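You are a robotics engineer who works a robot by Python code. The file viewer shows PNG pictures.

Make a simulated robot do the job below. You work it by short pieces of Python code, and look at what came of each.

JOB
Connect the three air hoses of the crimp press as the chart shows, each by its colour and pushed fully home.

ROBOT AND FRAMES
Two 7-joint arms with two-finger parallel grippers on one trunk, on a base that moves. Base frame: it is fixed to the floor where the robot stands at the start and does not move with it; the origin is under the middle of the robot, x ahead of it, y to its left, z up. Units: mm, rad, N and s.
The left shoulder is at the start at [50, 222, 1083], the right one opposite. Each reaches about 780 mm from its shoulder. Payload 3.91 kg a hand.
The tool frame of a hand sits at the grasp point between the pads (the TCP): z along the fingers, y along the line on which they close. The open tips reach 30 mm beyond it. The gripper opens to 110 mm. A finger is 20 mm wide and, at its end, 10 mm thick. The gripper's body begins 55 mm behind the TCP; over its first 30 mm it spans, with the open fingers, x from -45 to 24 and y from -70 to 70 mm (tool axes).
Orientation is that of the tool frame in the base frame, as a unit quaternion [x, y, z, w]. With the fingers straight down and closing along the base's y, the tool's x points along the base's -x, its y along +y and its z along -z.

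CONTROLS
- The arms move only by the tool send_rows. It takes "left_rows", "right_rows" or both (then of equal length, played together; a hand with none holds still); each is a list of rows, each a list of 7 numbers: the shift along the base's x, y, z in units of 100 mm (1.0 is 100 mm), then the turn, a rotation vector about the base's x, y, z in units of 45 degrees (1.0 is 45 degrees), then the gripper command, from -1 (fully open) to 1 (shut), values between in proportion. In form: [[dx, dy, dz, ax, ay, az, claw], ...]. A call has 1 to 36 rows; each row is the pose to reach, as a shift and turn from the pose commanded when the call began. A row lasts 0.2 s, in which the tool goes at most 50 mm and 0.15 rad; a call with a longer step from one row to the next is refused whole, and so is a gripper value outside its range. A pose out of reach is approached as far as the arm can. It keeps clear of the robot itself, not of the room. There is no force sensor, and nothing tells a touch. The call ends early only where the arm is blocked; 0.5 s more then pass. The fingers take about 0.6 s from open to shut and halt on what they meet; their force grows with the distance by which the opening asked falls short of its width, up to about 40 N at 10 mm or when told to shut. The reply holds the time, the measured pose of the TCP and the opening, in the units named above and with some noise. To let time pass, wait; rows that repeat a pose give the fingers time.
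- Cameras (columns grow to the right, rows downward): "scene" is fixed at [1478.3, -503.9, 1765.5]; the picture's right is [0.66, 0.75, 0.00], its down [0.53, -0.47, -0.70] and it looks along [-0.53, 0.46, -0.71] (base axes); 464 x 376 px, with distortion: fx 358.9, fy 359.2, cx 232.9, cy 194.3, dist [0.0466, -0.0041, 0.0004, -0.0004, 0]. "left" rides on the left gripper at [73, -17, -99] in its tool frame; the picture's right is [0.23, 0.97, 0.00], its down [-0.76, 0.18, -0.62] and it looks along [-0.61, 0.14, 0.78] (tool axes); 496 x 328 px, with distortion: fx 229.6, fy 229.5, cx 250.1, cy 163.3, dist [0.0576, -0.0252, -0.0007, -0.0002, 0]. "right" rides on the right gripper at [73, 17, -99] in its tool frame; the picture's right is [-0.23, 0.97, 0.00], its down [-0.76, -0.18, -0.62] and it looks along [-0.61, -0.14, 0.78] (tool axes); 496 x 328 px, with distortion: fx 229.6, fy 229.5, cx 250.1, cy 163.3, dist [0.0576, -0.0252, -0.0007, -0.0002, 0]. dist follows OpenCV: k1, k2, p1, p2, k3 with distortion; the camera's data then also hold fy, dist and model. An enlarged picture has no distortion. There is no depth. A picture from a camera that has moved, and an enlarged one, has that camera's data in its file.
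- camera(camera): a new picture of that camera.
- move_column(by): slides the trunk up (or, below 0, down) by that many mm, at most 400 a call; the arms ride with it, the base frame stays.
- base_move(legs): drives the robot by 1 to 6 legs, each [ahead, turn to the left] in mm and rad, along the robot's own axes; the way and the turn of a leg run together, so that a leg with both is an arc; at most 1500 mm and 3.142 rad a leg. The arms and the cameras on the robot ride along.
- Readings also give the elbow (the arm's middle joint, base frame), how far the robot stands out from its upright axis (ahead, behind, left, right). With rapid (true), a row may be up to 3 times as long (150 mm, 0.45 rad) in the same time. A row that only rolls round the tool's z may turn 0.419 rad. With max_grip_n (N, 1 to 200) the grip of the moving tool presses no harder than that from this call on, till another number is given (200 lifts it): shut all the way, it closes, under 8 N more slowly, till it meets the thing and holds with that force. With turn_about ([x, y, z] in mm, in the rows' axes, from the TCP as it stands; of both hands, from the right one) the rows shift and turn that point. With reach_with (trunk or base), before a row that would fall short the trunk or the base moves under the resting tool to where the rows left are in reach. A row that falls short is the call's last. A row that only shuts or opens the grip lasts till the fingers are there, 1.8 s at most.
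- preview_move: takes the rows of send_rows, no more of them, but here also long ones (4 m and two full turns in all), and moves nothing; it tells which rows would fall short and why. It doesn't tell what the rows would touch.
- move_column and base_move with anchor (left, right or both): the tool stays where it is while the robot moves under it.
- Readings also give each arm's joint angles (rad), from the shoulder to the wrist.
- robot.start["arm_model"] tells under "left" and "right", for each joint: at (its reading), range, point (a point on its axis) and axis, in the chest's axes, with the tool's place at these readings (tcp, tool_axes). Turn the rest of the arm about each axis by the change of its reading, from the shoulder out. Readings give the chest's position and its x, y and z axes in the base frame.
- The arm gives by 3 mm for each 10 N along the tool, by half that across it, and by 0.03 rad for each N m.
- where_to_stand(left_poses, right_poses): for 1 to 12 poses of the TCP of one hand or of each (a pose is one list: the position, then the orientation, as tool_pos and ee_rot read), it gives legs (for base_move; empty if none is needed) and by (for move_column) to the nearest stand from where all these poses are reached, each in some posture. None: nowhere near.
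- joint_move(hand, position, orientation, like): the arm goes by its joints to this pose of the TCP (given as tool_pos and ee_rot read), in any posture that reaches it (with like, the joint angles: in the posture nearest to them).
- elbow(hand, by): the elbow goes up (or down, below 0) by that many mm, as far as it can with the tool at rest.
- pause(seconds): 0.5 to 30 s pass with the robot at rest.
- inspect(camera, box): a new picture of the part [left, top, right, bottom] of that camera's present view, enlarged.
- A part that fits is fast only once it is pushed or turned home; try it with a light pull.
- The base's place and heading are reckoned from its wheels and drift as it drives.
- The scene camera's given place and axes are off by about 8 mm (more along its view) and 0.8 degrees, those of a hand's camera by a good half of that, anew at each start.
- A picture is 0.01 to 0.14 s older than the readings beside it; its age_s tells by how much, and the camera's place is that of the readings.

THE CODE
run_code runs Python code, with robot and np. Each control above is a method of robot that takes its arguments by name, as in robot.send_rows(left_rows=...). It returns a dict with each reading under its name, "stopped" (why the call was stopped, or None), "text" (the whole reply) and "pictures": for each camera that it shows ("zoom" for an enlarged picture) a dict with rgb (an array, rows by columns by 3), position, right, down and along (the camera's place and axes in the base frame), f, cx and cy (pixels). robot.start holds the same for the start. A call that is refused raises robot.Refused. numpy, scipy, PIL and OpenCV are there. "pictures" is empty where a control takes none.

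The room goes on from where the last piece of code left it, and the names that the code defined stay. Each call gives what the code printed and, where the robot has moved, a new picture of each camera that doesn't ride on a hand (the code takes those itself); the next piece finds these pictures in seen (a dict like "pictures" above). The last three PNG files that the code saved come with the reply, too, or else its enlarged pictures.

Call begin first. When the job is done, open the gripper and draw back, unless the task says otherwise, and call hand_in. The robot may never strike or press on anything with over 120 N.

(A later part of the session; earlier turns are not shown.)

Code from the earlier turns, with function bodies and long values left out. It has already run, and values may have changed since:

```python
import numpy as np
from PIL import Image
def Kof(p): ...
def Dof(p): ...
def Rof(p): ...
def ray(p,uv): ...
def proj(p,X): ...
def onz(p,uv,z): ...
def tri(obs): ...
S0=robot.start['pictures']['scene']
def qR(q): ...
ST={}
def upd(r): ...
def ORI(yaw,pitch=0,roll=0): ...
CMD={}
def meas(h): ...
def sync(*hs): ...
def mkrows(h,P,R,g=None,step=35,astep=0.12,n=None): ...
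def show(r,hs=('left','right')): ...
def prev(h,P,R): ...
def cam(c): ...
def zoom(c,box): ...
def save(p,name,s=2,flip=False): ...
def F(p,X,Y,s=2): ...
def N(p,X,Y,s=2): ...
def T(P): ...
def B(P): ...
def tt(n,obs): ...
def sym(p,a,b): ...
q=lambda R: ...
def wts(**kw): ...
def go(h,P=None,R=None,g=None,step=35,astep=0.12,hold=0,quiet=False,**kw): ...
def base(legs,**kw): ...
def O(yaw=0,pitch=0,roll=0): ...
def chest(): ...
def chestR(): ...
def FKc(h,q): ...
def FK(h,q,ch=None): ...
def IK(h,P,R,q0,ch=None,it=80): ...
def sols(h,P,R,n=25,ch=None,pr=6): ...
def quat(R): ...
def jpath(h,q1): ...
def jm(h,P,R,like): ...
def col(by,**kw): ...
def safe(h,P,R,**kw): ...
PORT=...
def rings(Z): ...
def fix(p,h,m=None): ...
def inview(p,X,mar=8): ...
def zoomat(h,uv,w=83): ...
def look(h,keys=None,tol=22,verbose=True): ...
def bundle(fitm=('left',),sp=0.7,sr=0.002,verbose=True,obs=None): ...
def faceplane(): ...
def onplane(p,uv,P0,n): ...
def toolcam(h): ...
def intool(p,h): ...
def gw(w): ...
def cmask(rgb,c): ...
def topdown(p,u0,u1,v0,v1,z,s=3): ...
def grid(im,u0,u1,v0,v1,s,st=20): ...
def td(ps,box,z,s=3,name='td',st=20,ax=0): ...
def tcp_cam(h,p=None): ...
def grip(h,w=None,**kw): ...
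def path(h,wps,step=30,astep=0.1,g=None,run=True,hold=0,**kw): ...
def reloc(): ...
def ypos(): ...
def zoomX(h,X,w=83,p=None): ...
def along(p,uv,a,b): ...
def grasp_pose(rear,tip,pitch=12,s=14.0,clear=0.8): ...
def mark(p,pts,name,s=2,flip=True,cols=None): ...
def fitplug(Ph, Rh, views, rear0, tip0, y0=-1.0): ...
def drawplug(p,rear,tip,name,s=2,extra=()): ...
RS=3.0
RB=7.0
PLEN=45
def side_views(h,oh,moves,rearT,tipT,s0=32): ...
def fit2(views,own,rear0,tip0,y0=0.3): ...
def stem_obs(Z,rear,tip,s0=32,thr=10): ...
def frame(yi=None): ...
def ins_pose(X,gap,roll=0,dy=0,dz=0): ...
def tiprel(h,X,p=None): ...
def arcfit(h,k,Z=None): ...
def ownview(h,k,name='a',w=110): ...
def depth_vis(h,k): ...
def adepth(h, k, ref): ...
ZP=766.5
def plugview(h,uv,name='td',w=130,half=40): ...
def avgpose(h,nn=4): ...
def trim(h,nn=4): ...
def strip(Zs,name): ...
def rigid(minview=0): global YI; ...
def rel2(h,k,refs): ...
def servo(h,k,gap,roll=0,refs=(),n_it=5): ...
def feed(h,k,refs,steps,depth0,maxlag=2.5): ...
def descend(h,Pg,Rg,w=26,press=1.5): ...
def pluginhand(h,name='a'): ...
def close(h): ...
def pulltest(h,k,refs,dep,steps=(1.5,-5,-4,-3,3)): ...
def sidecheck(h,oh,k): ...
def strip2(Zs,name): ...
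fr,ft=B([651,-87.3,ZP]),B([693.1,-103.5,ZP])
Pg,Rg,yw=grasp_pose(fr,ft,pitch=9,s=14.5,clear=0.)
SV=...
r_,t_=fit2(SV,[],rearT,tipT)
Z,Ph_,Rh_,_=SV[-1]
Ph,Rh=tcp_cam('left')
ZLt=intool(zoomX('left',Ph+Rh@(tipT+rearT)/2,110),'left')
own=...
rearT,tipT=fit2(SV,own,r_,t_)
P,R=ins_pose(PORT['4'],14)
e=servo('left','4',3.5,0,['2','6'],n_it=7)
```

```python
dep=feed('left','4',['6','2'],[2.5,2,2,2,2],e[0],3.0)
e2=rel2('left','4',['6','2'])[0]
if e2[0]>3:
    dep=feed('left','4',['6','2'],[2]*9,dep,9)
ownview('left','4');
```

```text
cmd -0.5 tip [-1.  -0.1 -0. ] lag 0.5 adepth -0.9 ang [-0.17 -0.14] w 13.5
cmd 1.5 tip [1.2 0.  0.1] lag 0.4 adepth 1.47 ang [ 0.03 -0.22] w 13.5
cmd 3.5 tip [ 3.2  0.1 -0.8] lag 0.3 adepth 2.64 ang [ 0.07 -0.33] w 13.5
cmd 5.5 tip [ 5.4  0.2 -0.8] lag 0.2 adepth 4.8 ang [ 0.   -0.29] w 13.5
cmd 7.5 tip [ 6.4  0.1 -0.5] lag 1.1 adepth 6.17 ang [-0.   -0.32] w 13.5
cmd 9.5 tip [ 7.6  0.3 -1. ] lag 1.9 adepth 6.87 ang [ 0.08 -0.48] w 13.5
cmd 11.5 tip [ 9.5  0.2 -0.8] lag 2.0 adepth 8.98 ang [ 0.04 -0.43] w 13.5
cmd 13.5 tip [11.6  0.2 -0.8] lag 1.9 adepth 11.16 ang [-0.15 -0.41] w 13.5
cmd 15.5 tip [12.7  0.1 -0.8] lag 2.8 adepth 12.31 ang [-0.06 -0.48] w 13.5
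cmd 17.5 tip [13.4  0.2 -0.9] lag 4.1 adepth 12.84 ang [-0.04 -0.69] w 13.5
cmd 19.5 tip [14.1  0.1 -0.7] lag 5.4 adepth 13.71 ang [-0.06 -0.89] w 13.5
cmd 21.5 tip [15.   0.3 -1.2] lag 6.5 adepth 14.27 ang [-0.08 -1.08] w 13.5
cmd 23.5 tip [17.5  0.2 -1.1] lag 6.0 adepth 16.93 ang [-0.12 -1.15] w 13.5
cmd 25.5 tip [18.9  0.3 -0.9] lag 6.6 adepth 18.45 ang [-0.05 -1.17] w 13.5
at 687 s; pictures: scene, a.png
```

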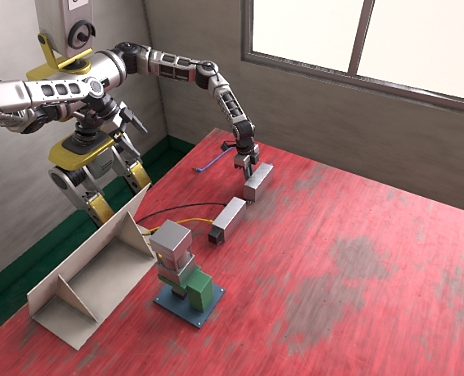

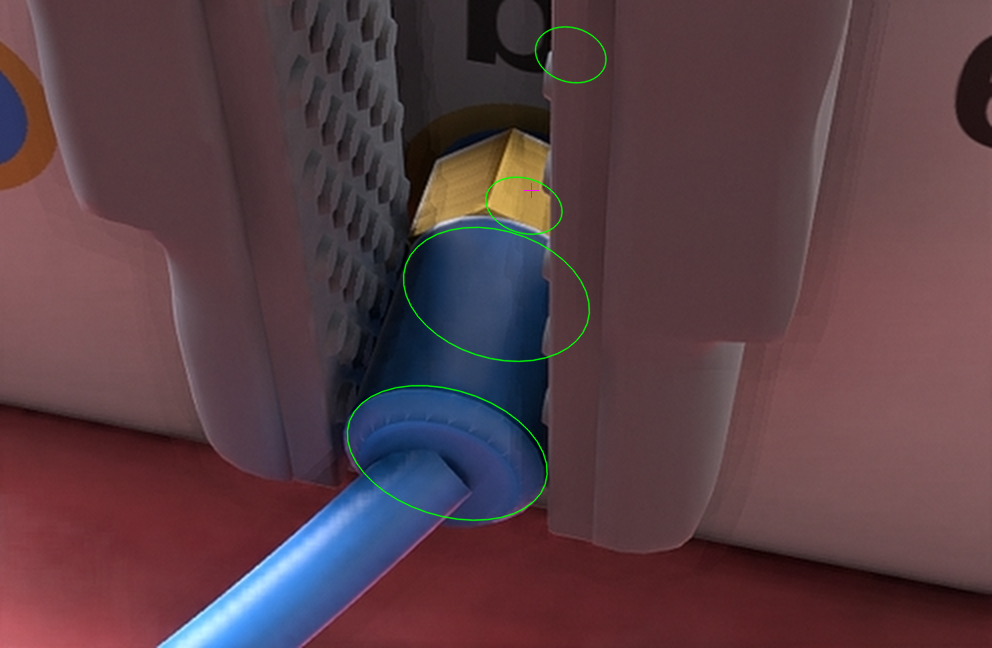

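```python
dep=pulltest('left','4',['6','2'],dep,(1.5,1.5,-6,-4,-3.5,3.5))
grip('left',26)
P,R=CMD['left'];n,l,up=frame();go('left',P-R[:,2]*55-n*4,R,step=10,quiet=True)
safe('left',B([740,70,900]),O(-75,20),g=-1,quiet=True)
p=cam('left');Z=fix(zoomX('left',PORT['4']-n*12,83,p),'left');save(Z,'a',2,True)
safe('left',B([560,20,930]),O(-90,5))
p=cam('left');save(p,'l',2,True);td([fix(p,'left')],(420,800,-220,240),766,2)
```

```text
27.0 [19.01  0.25 -0.92] [-0.02 -1.31] 13.5
28.5 [19.11  0.28 -1.16] [-0.05 -1.43] 13.5
22.5 [19.07  0.17 -1.24] [-0.04 -1.  ] 13.5
18.5 [18.99  0.2  -0.94] [ 0.02 -0.4 ] 13.5
15.0 [18.95  0.17 -0.72] [-0.01  0.19] 13.5
18.5 [19.06  0.21 -0.89] [-0.09 -0.15] 13.5
width 25.7 None
left pos [523.5 197.1 930.5] err [-1.898  2.276  0.5  ] roterr [ 0.001 -0.     0.   ] w 109.9 q [ 1.49  1.15 -1.62  2.05  1.54 -1.41 -0.68] elb [269.0, 353.4, 1150.4]
at 700 s; pictures: scene, a.png, l.png, td.png
```

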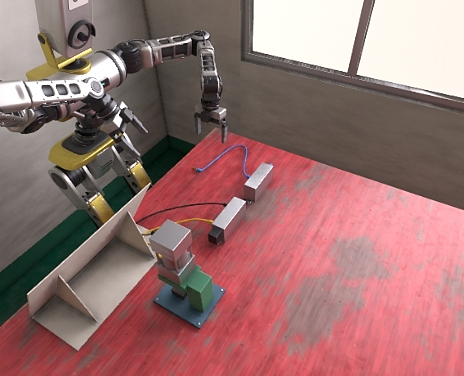

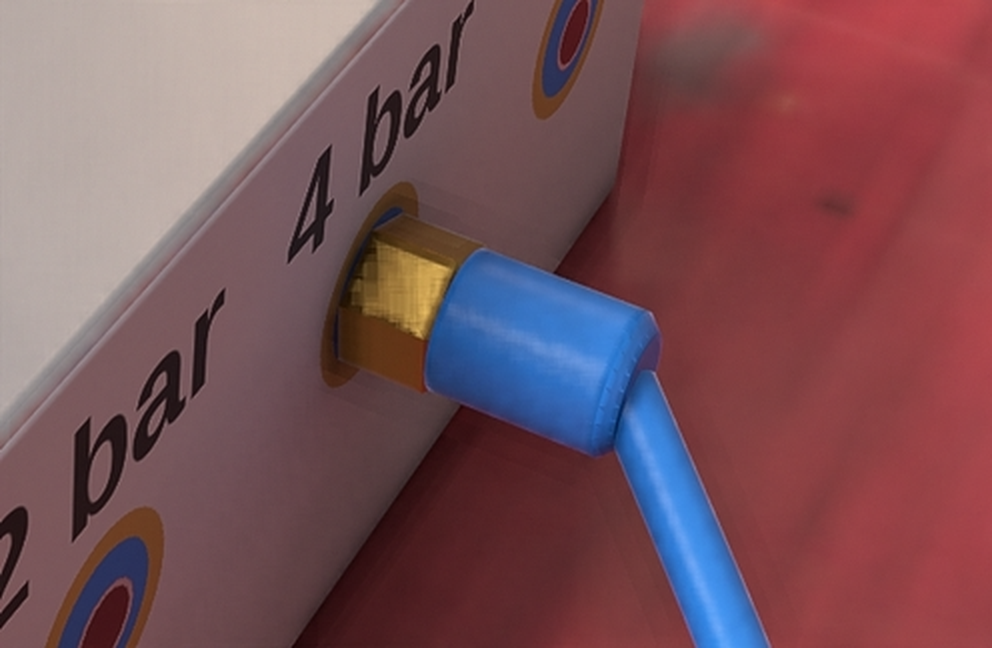

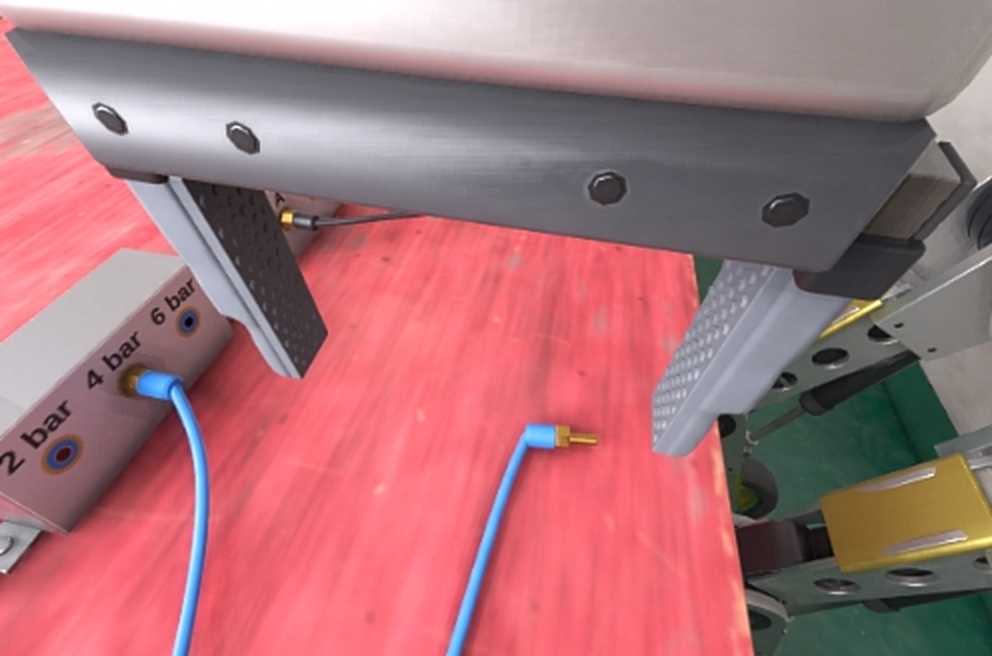

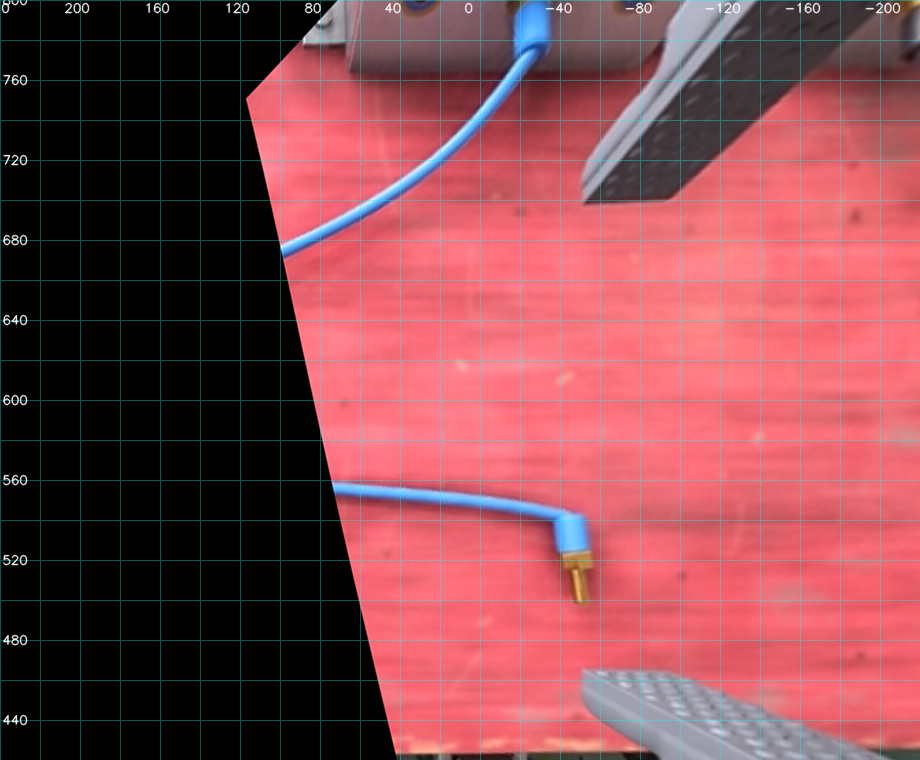

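```python
safe('left',B([545,-40,900]),O(-150,8),g=gw(50),quiet=True)
safe('left',B([533,-46,845]),O(-171,9))
Z=plugview('left',(520,-47))
```

```text
left pos [520.8 124.8 844.3] err [ 0.313  1.116 -0.7  ] roterr [ 0.002  0.002 -0.005] w 49.4 q [ 1.32  0.86 -1.72  1.95  1.44 -1.37 -1.89] elb [342.4, 325.1, 1108.3]
at 703 s; pictures: scene, td.png
```

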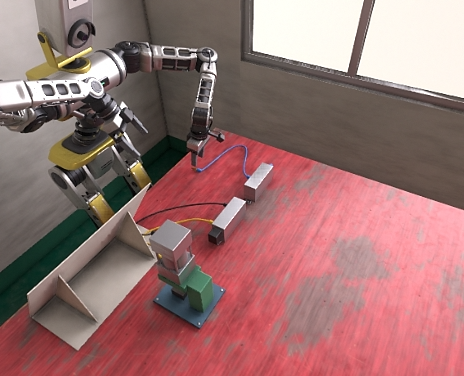

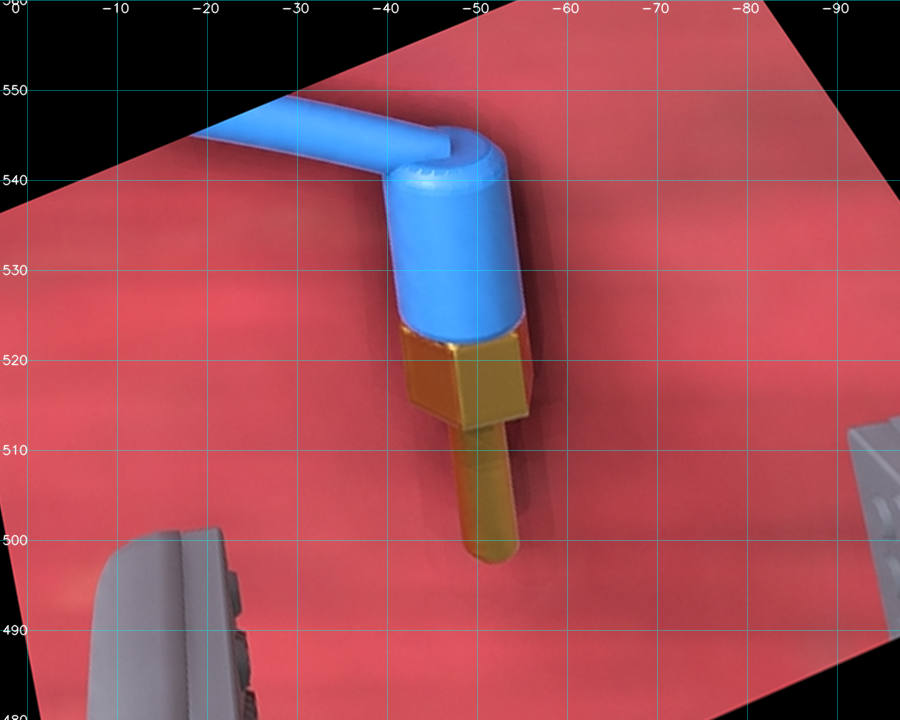

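```python
fr,ft=B([543.4,-46.2,ZP]),B([498.7,-51.6,ZP])
Pg,Rg,yw=grasp_pose(fr,ft,pitch=9,s=15.0,clear=0.)
descend('left',Pg,Rg,press=2.0)
rearT,tipT=pluginhand('left');print(rearT,tipT)
```

```text
offset [-1.23   2.587 -0.688] [ 5.363  4.007 -0.235]
6 [-1.232 -0.035  6.095]
2 [-0.507  0.16   1.641]
-2.0 [0.217 0.241 0.401]
[14.121  0.    23.272] [-30.325   0.     30.312]
at 707 s; pictures: scene, a.png
```

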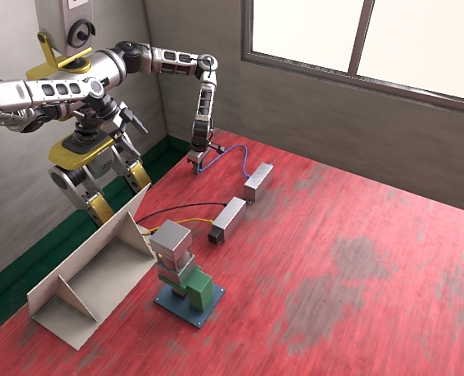

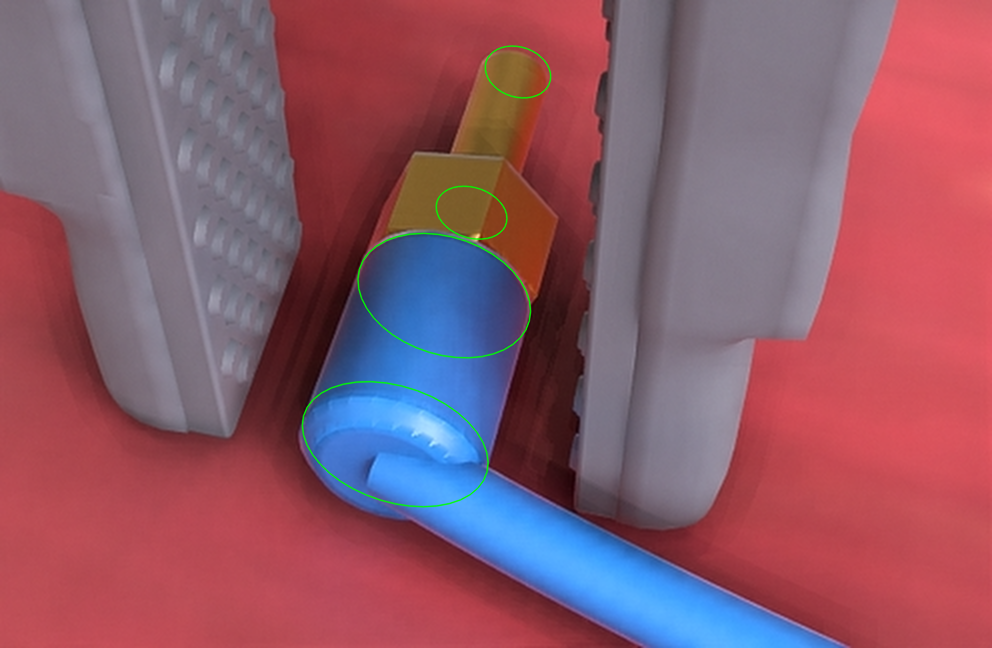

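```python
e_=(ft-fr)/np.linalg.norm(ft-fr);Pg=Pg-e_*1.2
go('left',Pg+[0,0,2],Rg,step=3,hold=1,quiet=True);go('left',Pg+[0,0,-2],Rg,step=3,hold=1,quiet=True)
close('left')
if ST['left_width']>12:
    path('left',[(B([560,-70,870]),O(-130,9)),(B([620,-100,885]),O(-80,9)),(B([690,-110,890]),O(-45,9))],step=10,astep=0.09)
    SV=side_views('left','right',[('right',B([575,-205,920]),O(42,36)),('left',B([690,-105,895]),O(-48,9)),('right',B([580,-200,910]),O(46,38)),('left',B([690,-110,900]),O(-43,9)),('right',B([578,-203,925]),O(48,35)),('left',B([688,-110,890]),O(-45,9))],rearT,tipT)
    r_,t_=fit2(SV,[],rearT,tipT)
    Z,Ph_,Rh_,_=SV[-1];drawplug(Z,Ph_+Rh_@r_,Ph_+Rh_@t_,'b')
    Ph,Rh=tcp_cam('left');ZLt=intool(zoomX('left',Ph+Rh@(tipT+rearT)/2,110),'left');drawplug(ZLt,r_,t_,'c');print(ST['left_width'])
```

```text
width 14.0 None
width 13.5 None
13.5
13.5
left pos [689.5 111.1 892.3] err [-0.143 -1.118  2.3  ] roterr [ 0.002 -0.002  0.004] w 13.5 q [ 1.38  0.56 -1.56  1.5   1.39 -1.31  0.16] elb [421.2, 276.1, 1107.3]
  n 7 [ 5.5  5.5  5.5  5.5  5.5  5.5 45.6]
  n 7 [ 5.5  5.5  5.5  5.5  5.5  5.5 45.5]
  n 7 [ 5.5  5.5  5.5  5.5  5.5  5.5 45.4]
  n 7 [ 5.5  5.5  5.5  5.5  5.5  5.5 45.6]
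  n 7 [ 5.5  5.5  5.5  5.5  5.5  5.5 45.6]
  n 7 [ 5.5  5.5  5.5  5.5  5.5  5.5 45.5]
rear [12.446  0.304 25.146] tip [-32.138   0.274  31.248] pitch 7.8 yaw -0.0 maxres 2.1
shifts [[-0.2, -0.3, 0.8], [-0.4, -0.5, 1.3], [0.5, 0.0, 0.1], [0.4, 0.4, -0.9], [-0.2, 0.2, -0.7], [-0.1, 0.2, -0.6]]
13.5
at 725 s; pictures: scene, a.png, b.png, c.png
```

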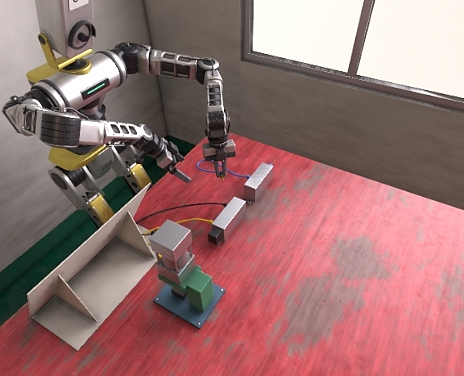

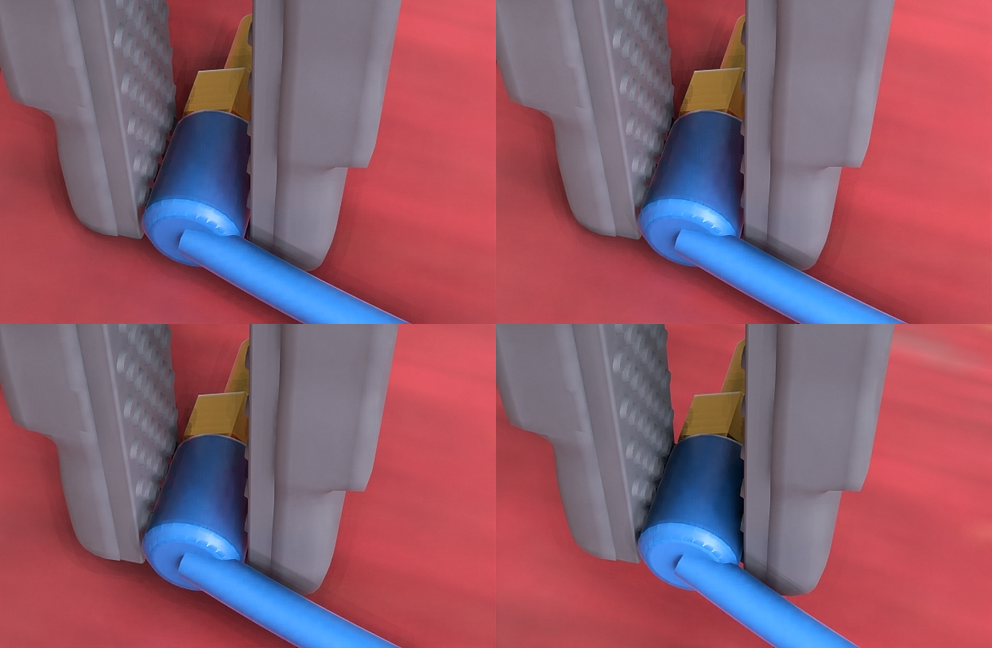

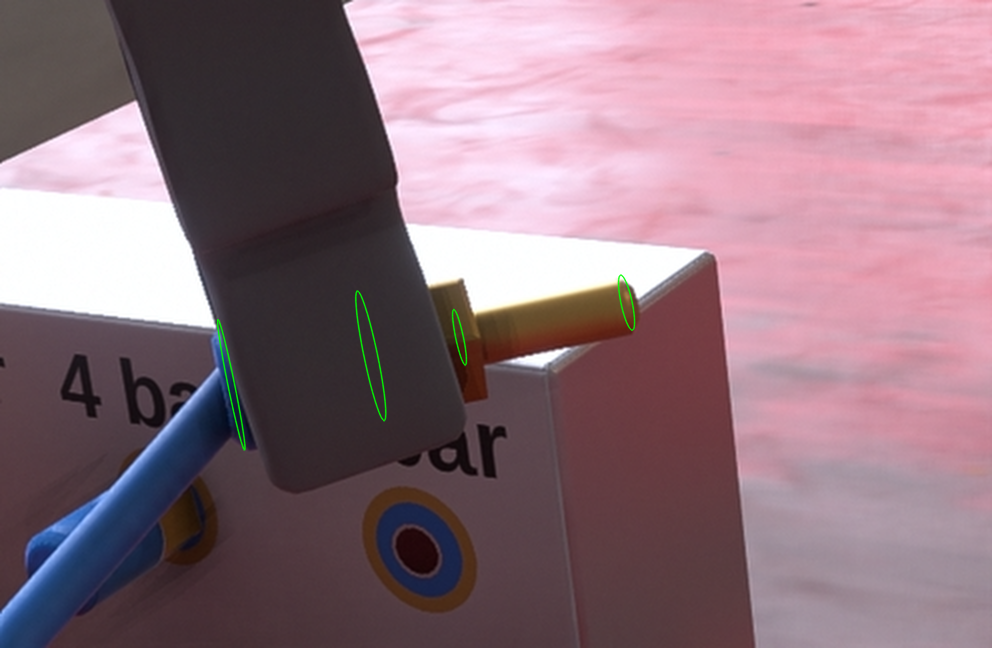

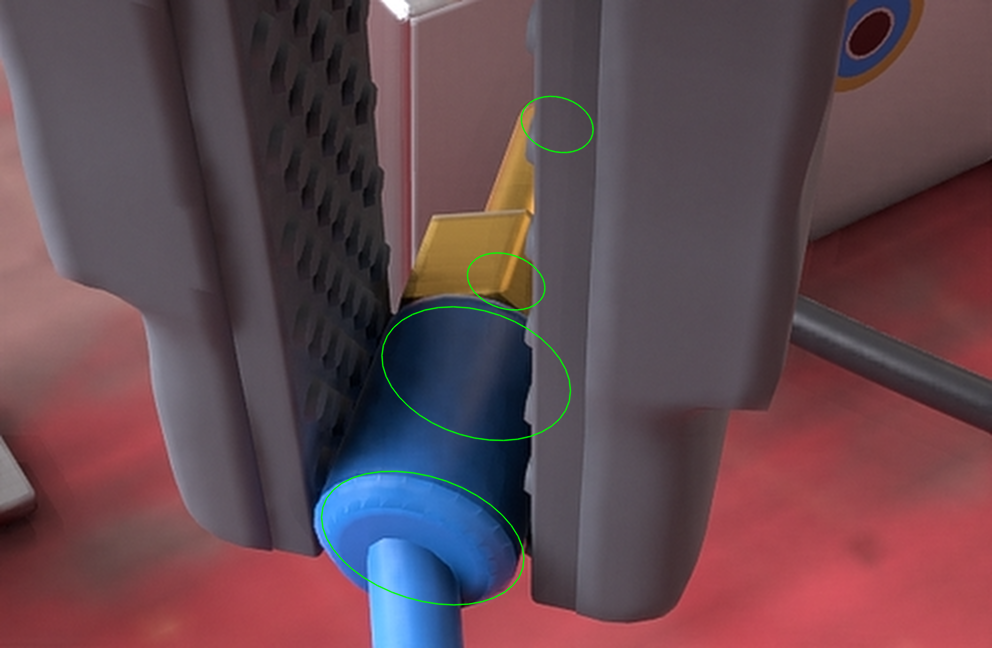

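```python
own=[(ZLt,'e',488,205,RS),(ZLt,'e',521,117,RS),(ZLt,'e',331,476,RB),(ZLt,'e',392,318,RB)]+[(ZLt,'p',418,541,1.2)]*4+[(ZLt,'p',554,131,PLEN-0.6)]*2
r_,t_=fit2(SV,own,r_,t_)
c_=ZLt['position'];k_=(24.5-c_[2])/(r_[2]-c_[2]);rearT=c_+(r_-c_)*k_;tipT=c_+(t_-c_)*k_;print(rearT,tipT)
safe('right',B([500,-300,1080]),O(30,30),quiet=True)
safe('right',B([430,-430,1180]),O(0,15),quiet=True)
P,R=ins_pose(PORT['P'],70,dy=50,dz=70);safe('left',P,R,step=10,quiet=True);look('left',['2','6','P'])
P,R=ins_pose(PORT['P'],50,dy=35,dz=50);safe('left',P,R,step=10,quiet=True);look('left',['2','6','P'])
P,R=ins_pose(PORT['P'],14,dz=35);safe('left',P,R,step=10,quiet=True);p=look('left',['2','6','P']);save(p,'l',2,True)
rigid()
```

```text
rear [12.575  0.515 25.288] tip [-32.001   0.357  31.454] pitch 7.9 yaw -0.2 maxres 2.4
shifts [[-0.1, -0.4, 0.9], [-0.3, -0.5, 1.4], [0.6, 0.0, 0.3], [0.6, 0.4, -0.8], [-0.0, 0.2, -0.5], [0.1, 0.2, -0.4]]
[12.987  0.373 24.5  ] [-31.301   0.216  30.627]
left saw [('2', np.float64(0.4)), ('6', np.float64(0.3)), ('P', np.float64(0.7))]
left saw [('2', np.float64(2.2)), ('6', np.float64(2.3)), ('P', np.float64(2.4))]
left saw [('6', np.float64(2.0))]
shift [-0.635 -0.41  -0.233] rot mrad -3.4 YI 0.79 maxres 1.1 {'4': [769.0, -11.2, 798.5], 'A': [771.6, -182.9, 798.2], 'P': [772.2, -231.0, 798.2], 'UP': [777.1, -531.9, 899.0], 'DOWN': [777.0, -531.9, 1009.3]}
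at 733 s; pictures: scene, l.png
```

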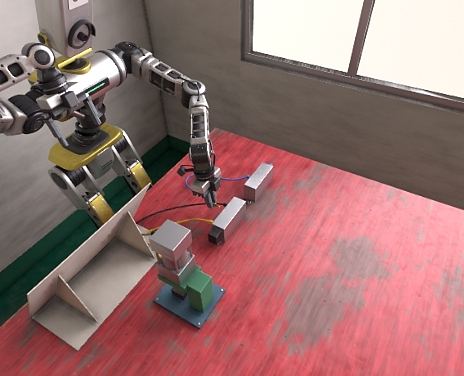

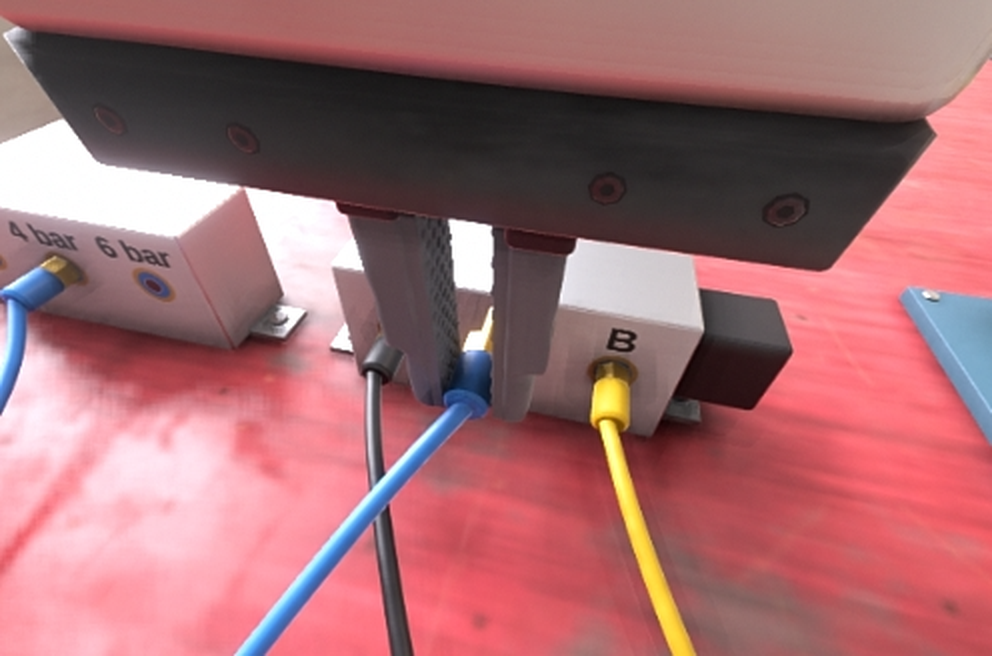

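```python
P,R=ins_pose(PORT['P'],12);safe('left',P,R,step=7,hold=1)
e=servo('left','P',3.5,0,['6'],n_it=7)
ownview('left','P');save(cam('left'),'l',2,True)
```

```text
left pos [762.2   6.8 825.6] err [ 1.025 -0.6    1.374] roterr [ 0.001 -0.001  0.006] w 13.5 q [ 1.27  0.03 -1.58  0.92  1.23 -1.29  0.96] elb [495.3, 141.1, 1072.2]
tip [-11.87  -0.34   0.42] => [-11.83  -1.12   0.96] ang [0.09 0.08] [('P', 36), ('6', 120)]
tip [-2.12 -1.5  -1.8 ] => [-2.96 -0.74 -0.46] ang [-0.27 -0.04] [('P', 46), ('6', 120)]
tip [-4.97 -1.03  0.01] => [-4.13 -0.48  0.23] ang [-0.22 -0.01] [('P', 40), ('6', 120)]
tip [-3.68 -0.38 -0.3 ] => [-3.34  0.26 -0.66] ang [ 0.27 -0.05] [('P', 37), ('6', 120)]
tip [-2.66  1.25 -0.52] => [-3.22  0.38  0.09] ang [ 0.27 -0.11] [('P', 30), ('6', 120)]
tip [-2.58  0.23  0.53] => [-3.19  0.08  0.27] ang [-0.21  0.34] [('P', 35), ('6', 120)]
at 738 s; pictures: scene, a.png, l.png
```

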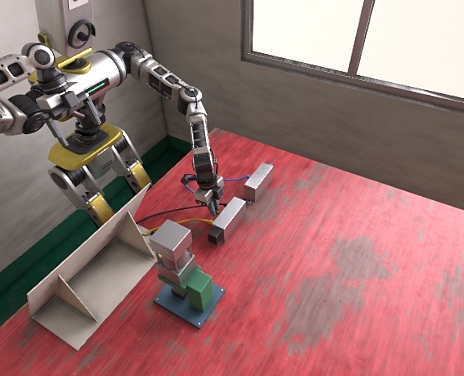

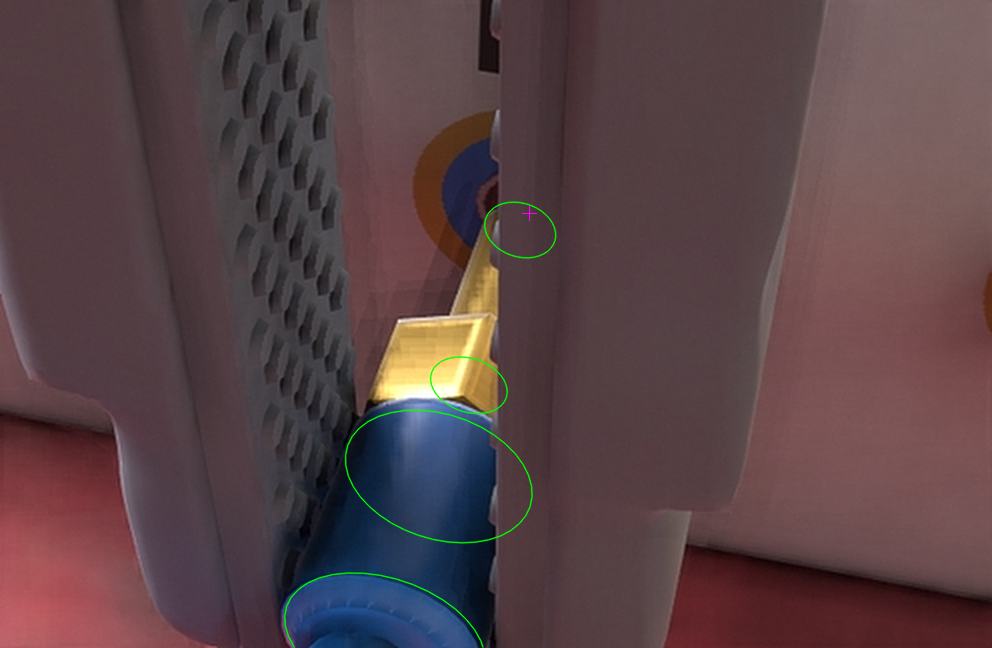

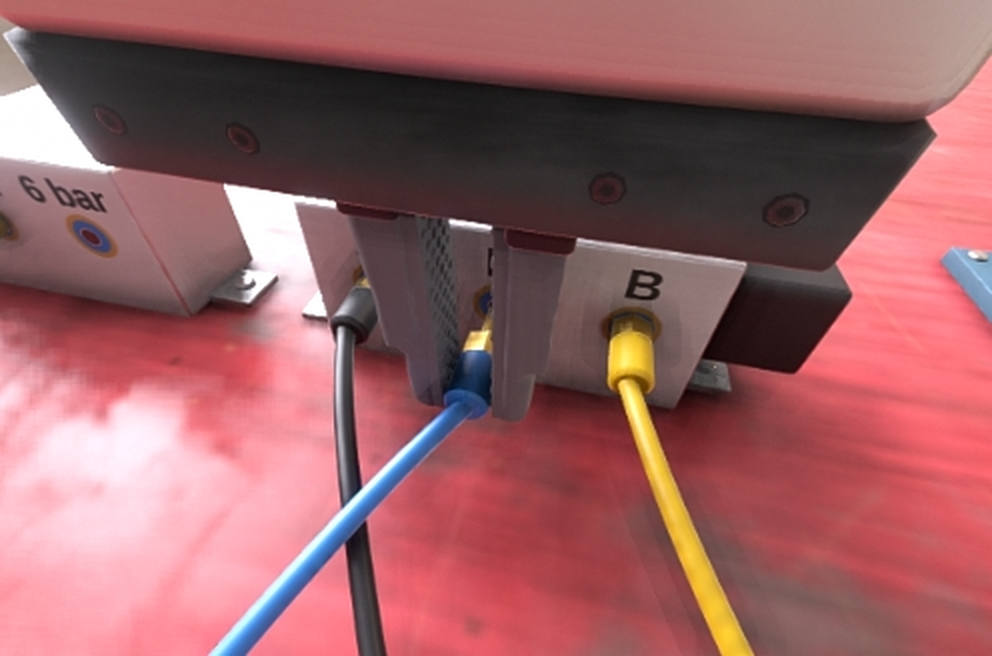

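```python
dep=feed('left','P',['6'],[2.5,2,2,2,2],e[0],3.0)
e2=rel2('left','P',['6'])[0]
if e2[0]>3:
    dep=feed('left','P',['6'],[2]*9,dep,9)
ownview('left','P');
```

```text
cmd -0.7 tip [-2.1 -0.4  0.6] lag 1.4 adepth -1.71 ang [-0.26  0.39] w 13.5
cmd 1.3 tip [-0.3 -0.3  0.4] lag 1.6 adepth -0.17 ang [-0.3   0.32] w 13.5
cmd 3.3 tip [ 1.9  0.  -0. ] lag 1.4 adepth 1.76 ang [-0.24  0.26] w 13.5
cmd 5.3 tip [ 3.6 -0.1 -0.3] lag 1.7 adepth 3.5 ang [-0.13  0.2 ] w 13.5
cmd 7.3 tip [ 4.9  0.1 -0.3] lag 2.4 adepth 4.84 ang [-0.1  -0.03] w 13.5
cmd 9.3 tip [ 6.3  0.1 -0.3] lag 3.0 adepth 6.12 ang [-0.04 -0.12] w 13.5
cmd 11.3 tip [ 8.4  0.1 -0.3] lag 2.9 adepth 8.2 ang [-0.15 -0.06] w 13.5
cmd 13.3 tip [10.6  0.  -0.1] lag 2.7 adepth 10.52 ang [-0.34 -0.06] w 13.5
cmd 15.3 tip [11.5  0.  -0.2] lag 3.8 adepth 11.43 ang [-0.27 -0.25] w 13.5
cmd 17.3 tip [12.5  0.  -0.3] lag 4.8 adepth 12.45 ang [-0.13 -0.51] w 13.5
cmd 19.3 tip [13.3  0.2 -0.6] lag 6.0 adepth 13.11 ang [-0.1  -0.63] w 13.5
cmd 21.3 tip [14.1  0.1 -0.5] lag 7.2 adepth 14.03 ang [-0.15 -1.02] w 13.5
cmd 23.3 tip [17.3 -0.1 -0.2] lag 6.0 adepth 17.28 ang [-0.21 -0.79] w 13.5
cmd 25.3 tip [17.8 -0.9  0.2] lag 7.5 adepth 18.16 ang [-0.05 -0.81] w 13.5
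at 751 s; pictures: scene, a.png
```

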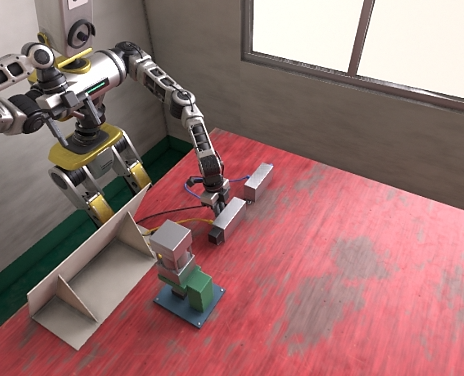

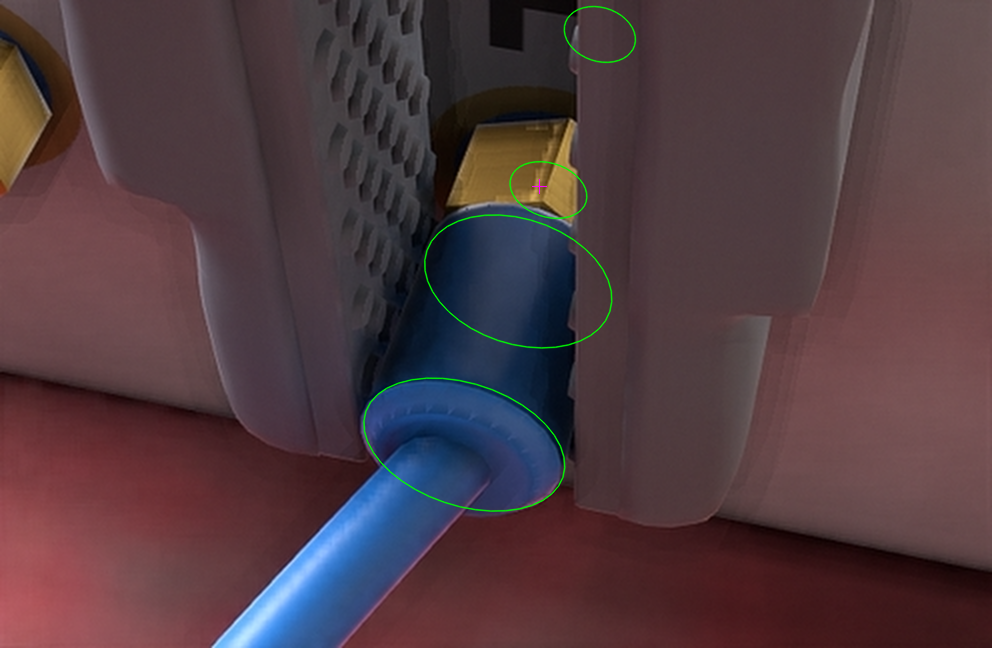

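```python
n,l,up=frame()
for s in (1.5,1.5,-6,-4,-3.5,3.5):
    dep+=s;go('left',CMD['left'][0]+n*s,CMD['left'][1],step=2,hold=2,quiet=True);print(round(dep,1),adepth('left','P','6'))
grip('left',24)
P,R=CMD['left'];go('left',P-R[:,2]*60-n*4,R,step=10,quiet=True)
safe('left',B([735,-170,920]),O(-90,0),g=-1,quiet=True)
safe('left',B([750,-190,915]),O(-90,5))
p=cam('left');save(p,'l',2,True);print(T(p['position']))
Zs=[zoomX('left',PORT[k]-n*12,70,p) for k in ['A','P','B']]
safe('left',B([748,30,915]),O(-90,5),quiet=True)
Zs.append(zoomX('left',PORT['4']-n*12,70))
strip(Zs,'a')
```

```text
26.8 (np.float64(17.92), array([-0.21, -1.14]))
28.3 (np.float64(18.01), array([-0.15, -1.38]))
22.3 (np.float64(18.12), array([-0.2 , -0.53]))
18.3 (np.float64(18.2), array([-0.29,  0.08]))
14.8 (np.float64(18.41), array([-0.34,  0.63]))
18.3 (np.float64(17.95), array([-0.35,  0.33]))
width 23.4 None
left pos [771.2  54.5 915.9] err [-0.528 -0.604  0.9  ] roterr [ 0.001 -0.    -0.004] w 109.8 q [ 1.44  0.11 -1.5   0.84  1.5  -1.47 -0.86] elb [495.3, 167.2, 1119.2]
[ 733.396 -106.992 1005.6  ]
at 764 s; pictures: scene, l.png, a.png
```

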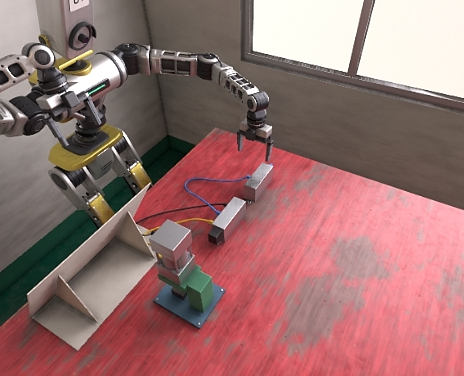

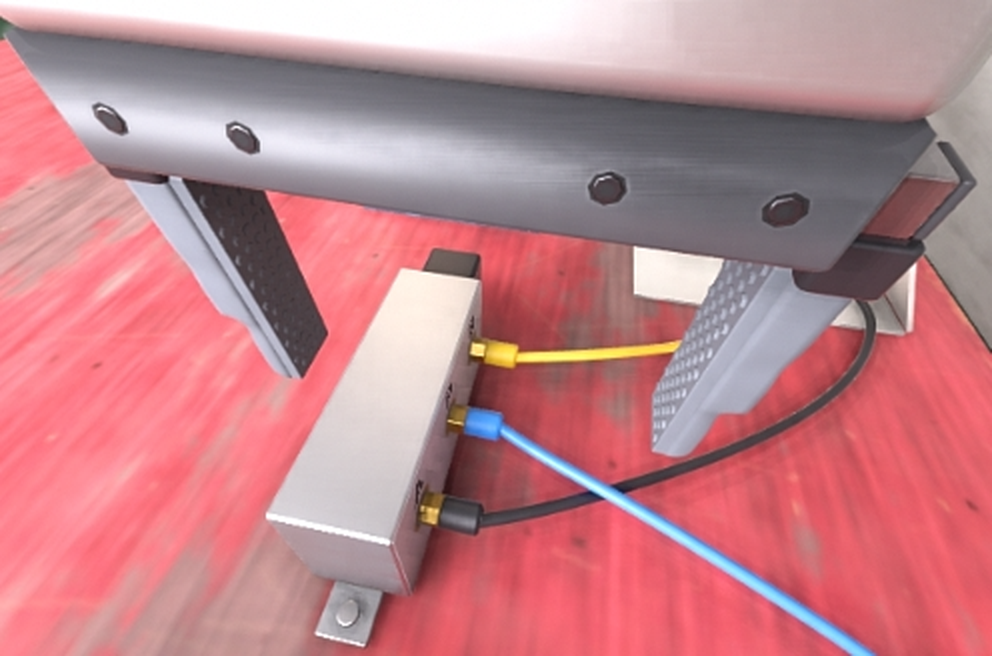

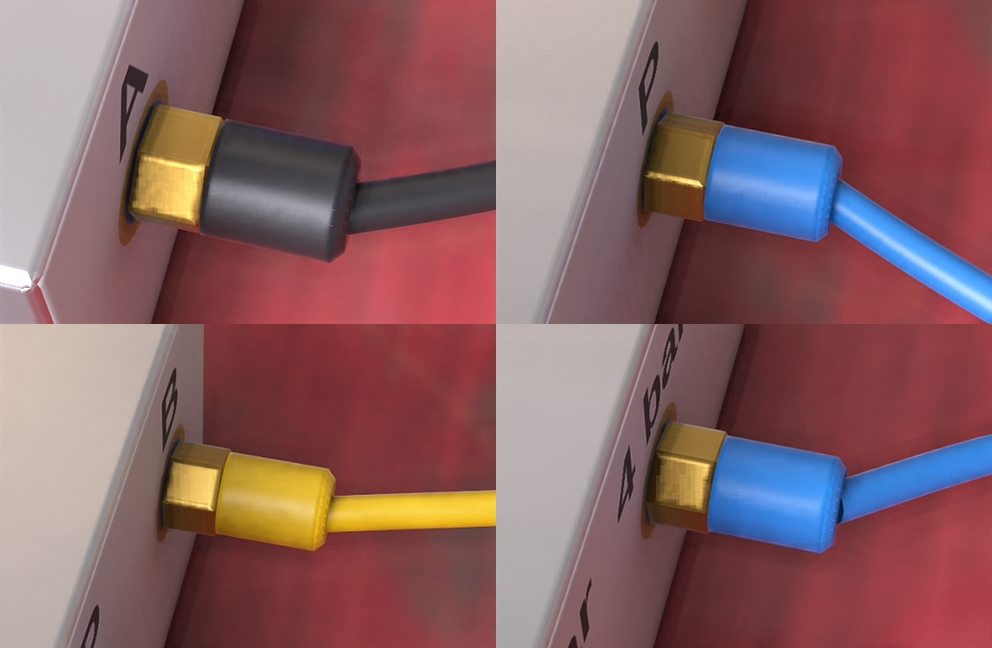

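```python
safe('left',B([730,-120,1020]),O(-85,30),quiet=True)
safe('left',B([740,-270,1030]),O(-88,38),step=15,quiet=True)
p=cam('left');print(T(p['position']))
Zs=[zoomX('left',PORT[k]-n*12,62,p) for k in ['UP','DOWN']];strip(Zs,'a')
safe('left',B([660,-80,1100]),O(-50,25),quiet=True)
safe('left',B([480,-60,1170]),O(-15,22))
p=cam('left');save(p,'l',2,True)
upd(robot.pause(seconds=3))
S1=cam('scene')
d=np.abs(S1['rgb'].astype(int)-S0['rgb'].astype(int)).sum(2)
Image.fromarray(np.concatenate([S1['rgb'],np.repeat(np.clip(d*2,0,255).astype(np.uint8)[...,None],3,2)],1)).save('b.png')
print(ST['left_width'],ST['right_width'],T(meas('right')[0]))
```

```text
[ 716.869 -152.188 1062.   ]
left pos [ 476.6   93.7 1170.3] err [ 2.036 -0.051  0.3  ] roterr [ 0.003 -0.004  0.   ] w 109.8 q [ 1.96  0.98 -1.14  2.35  1.91 -1.78  1.18] elb [298.5, 335.5, 1239.4]
109.8 109.6 [ 430.261 -429.943 1179.8  ]
at 775 s; pictures: scene, a.png, l.png, b.png
```

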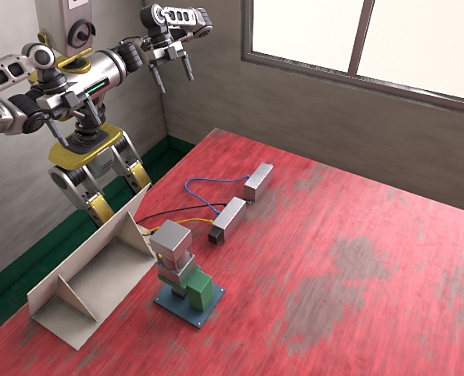

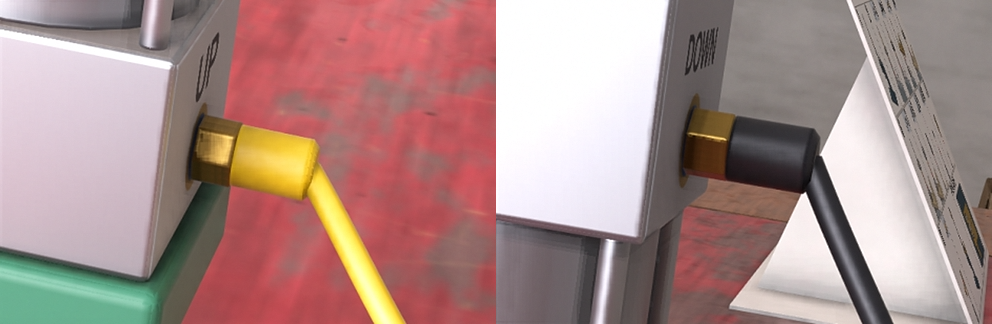

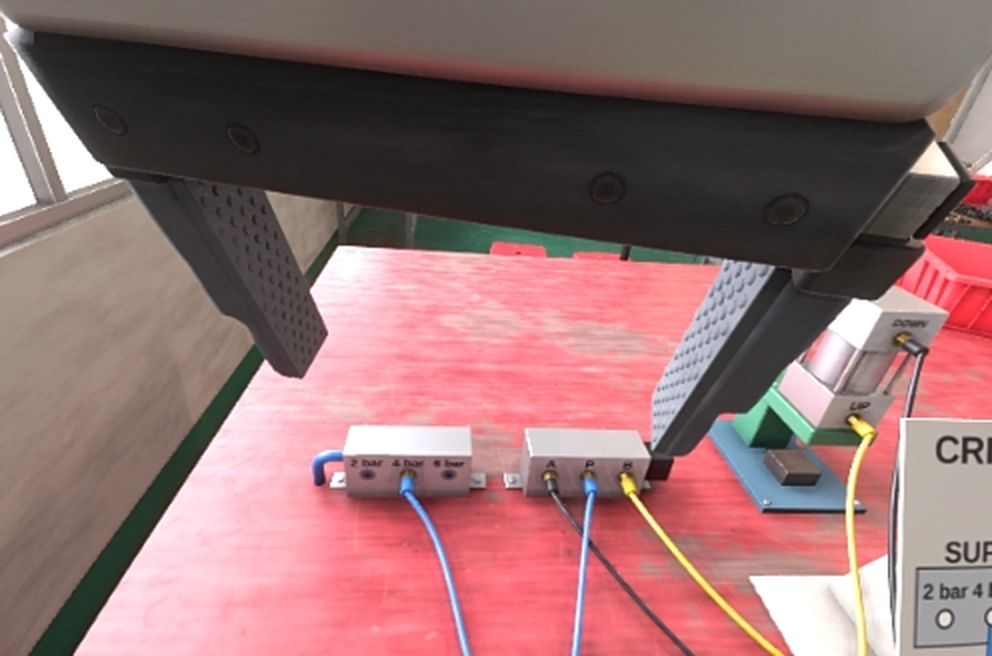

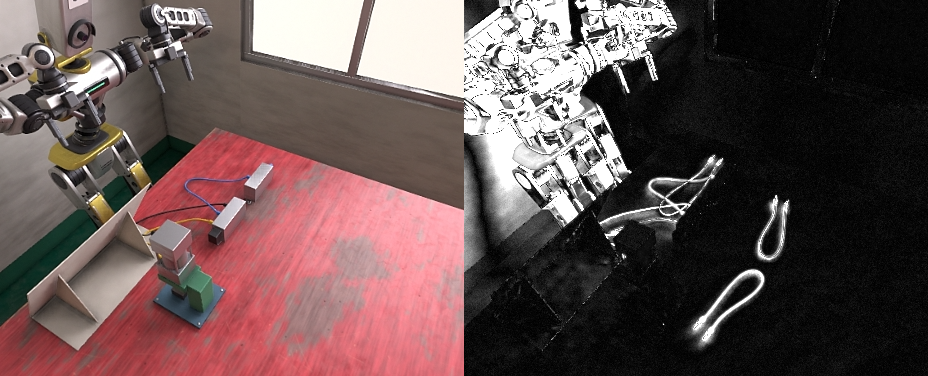

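Request:
hand_in()

```text
Handed in.
```

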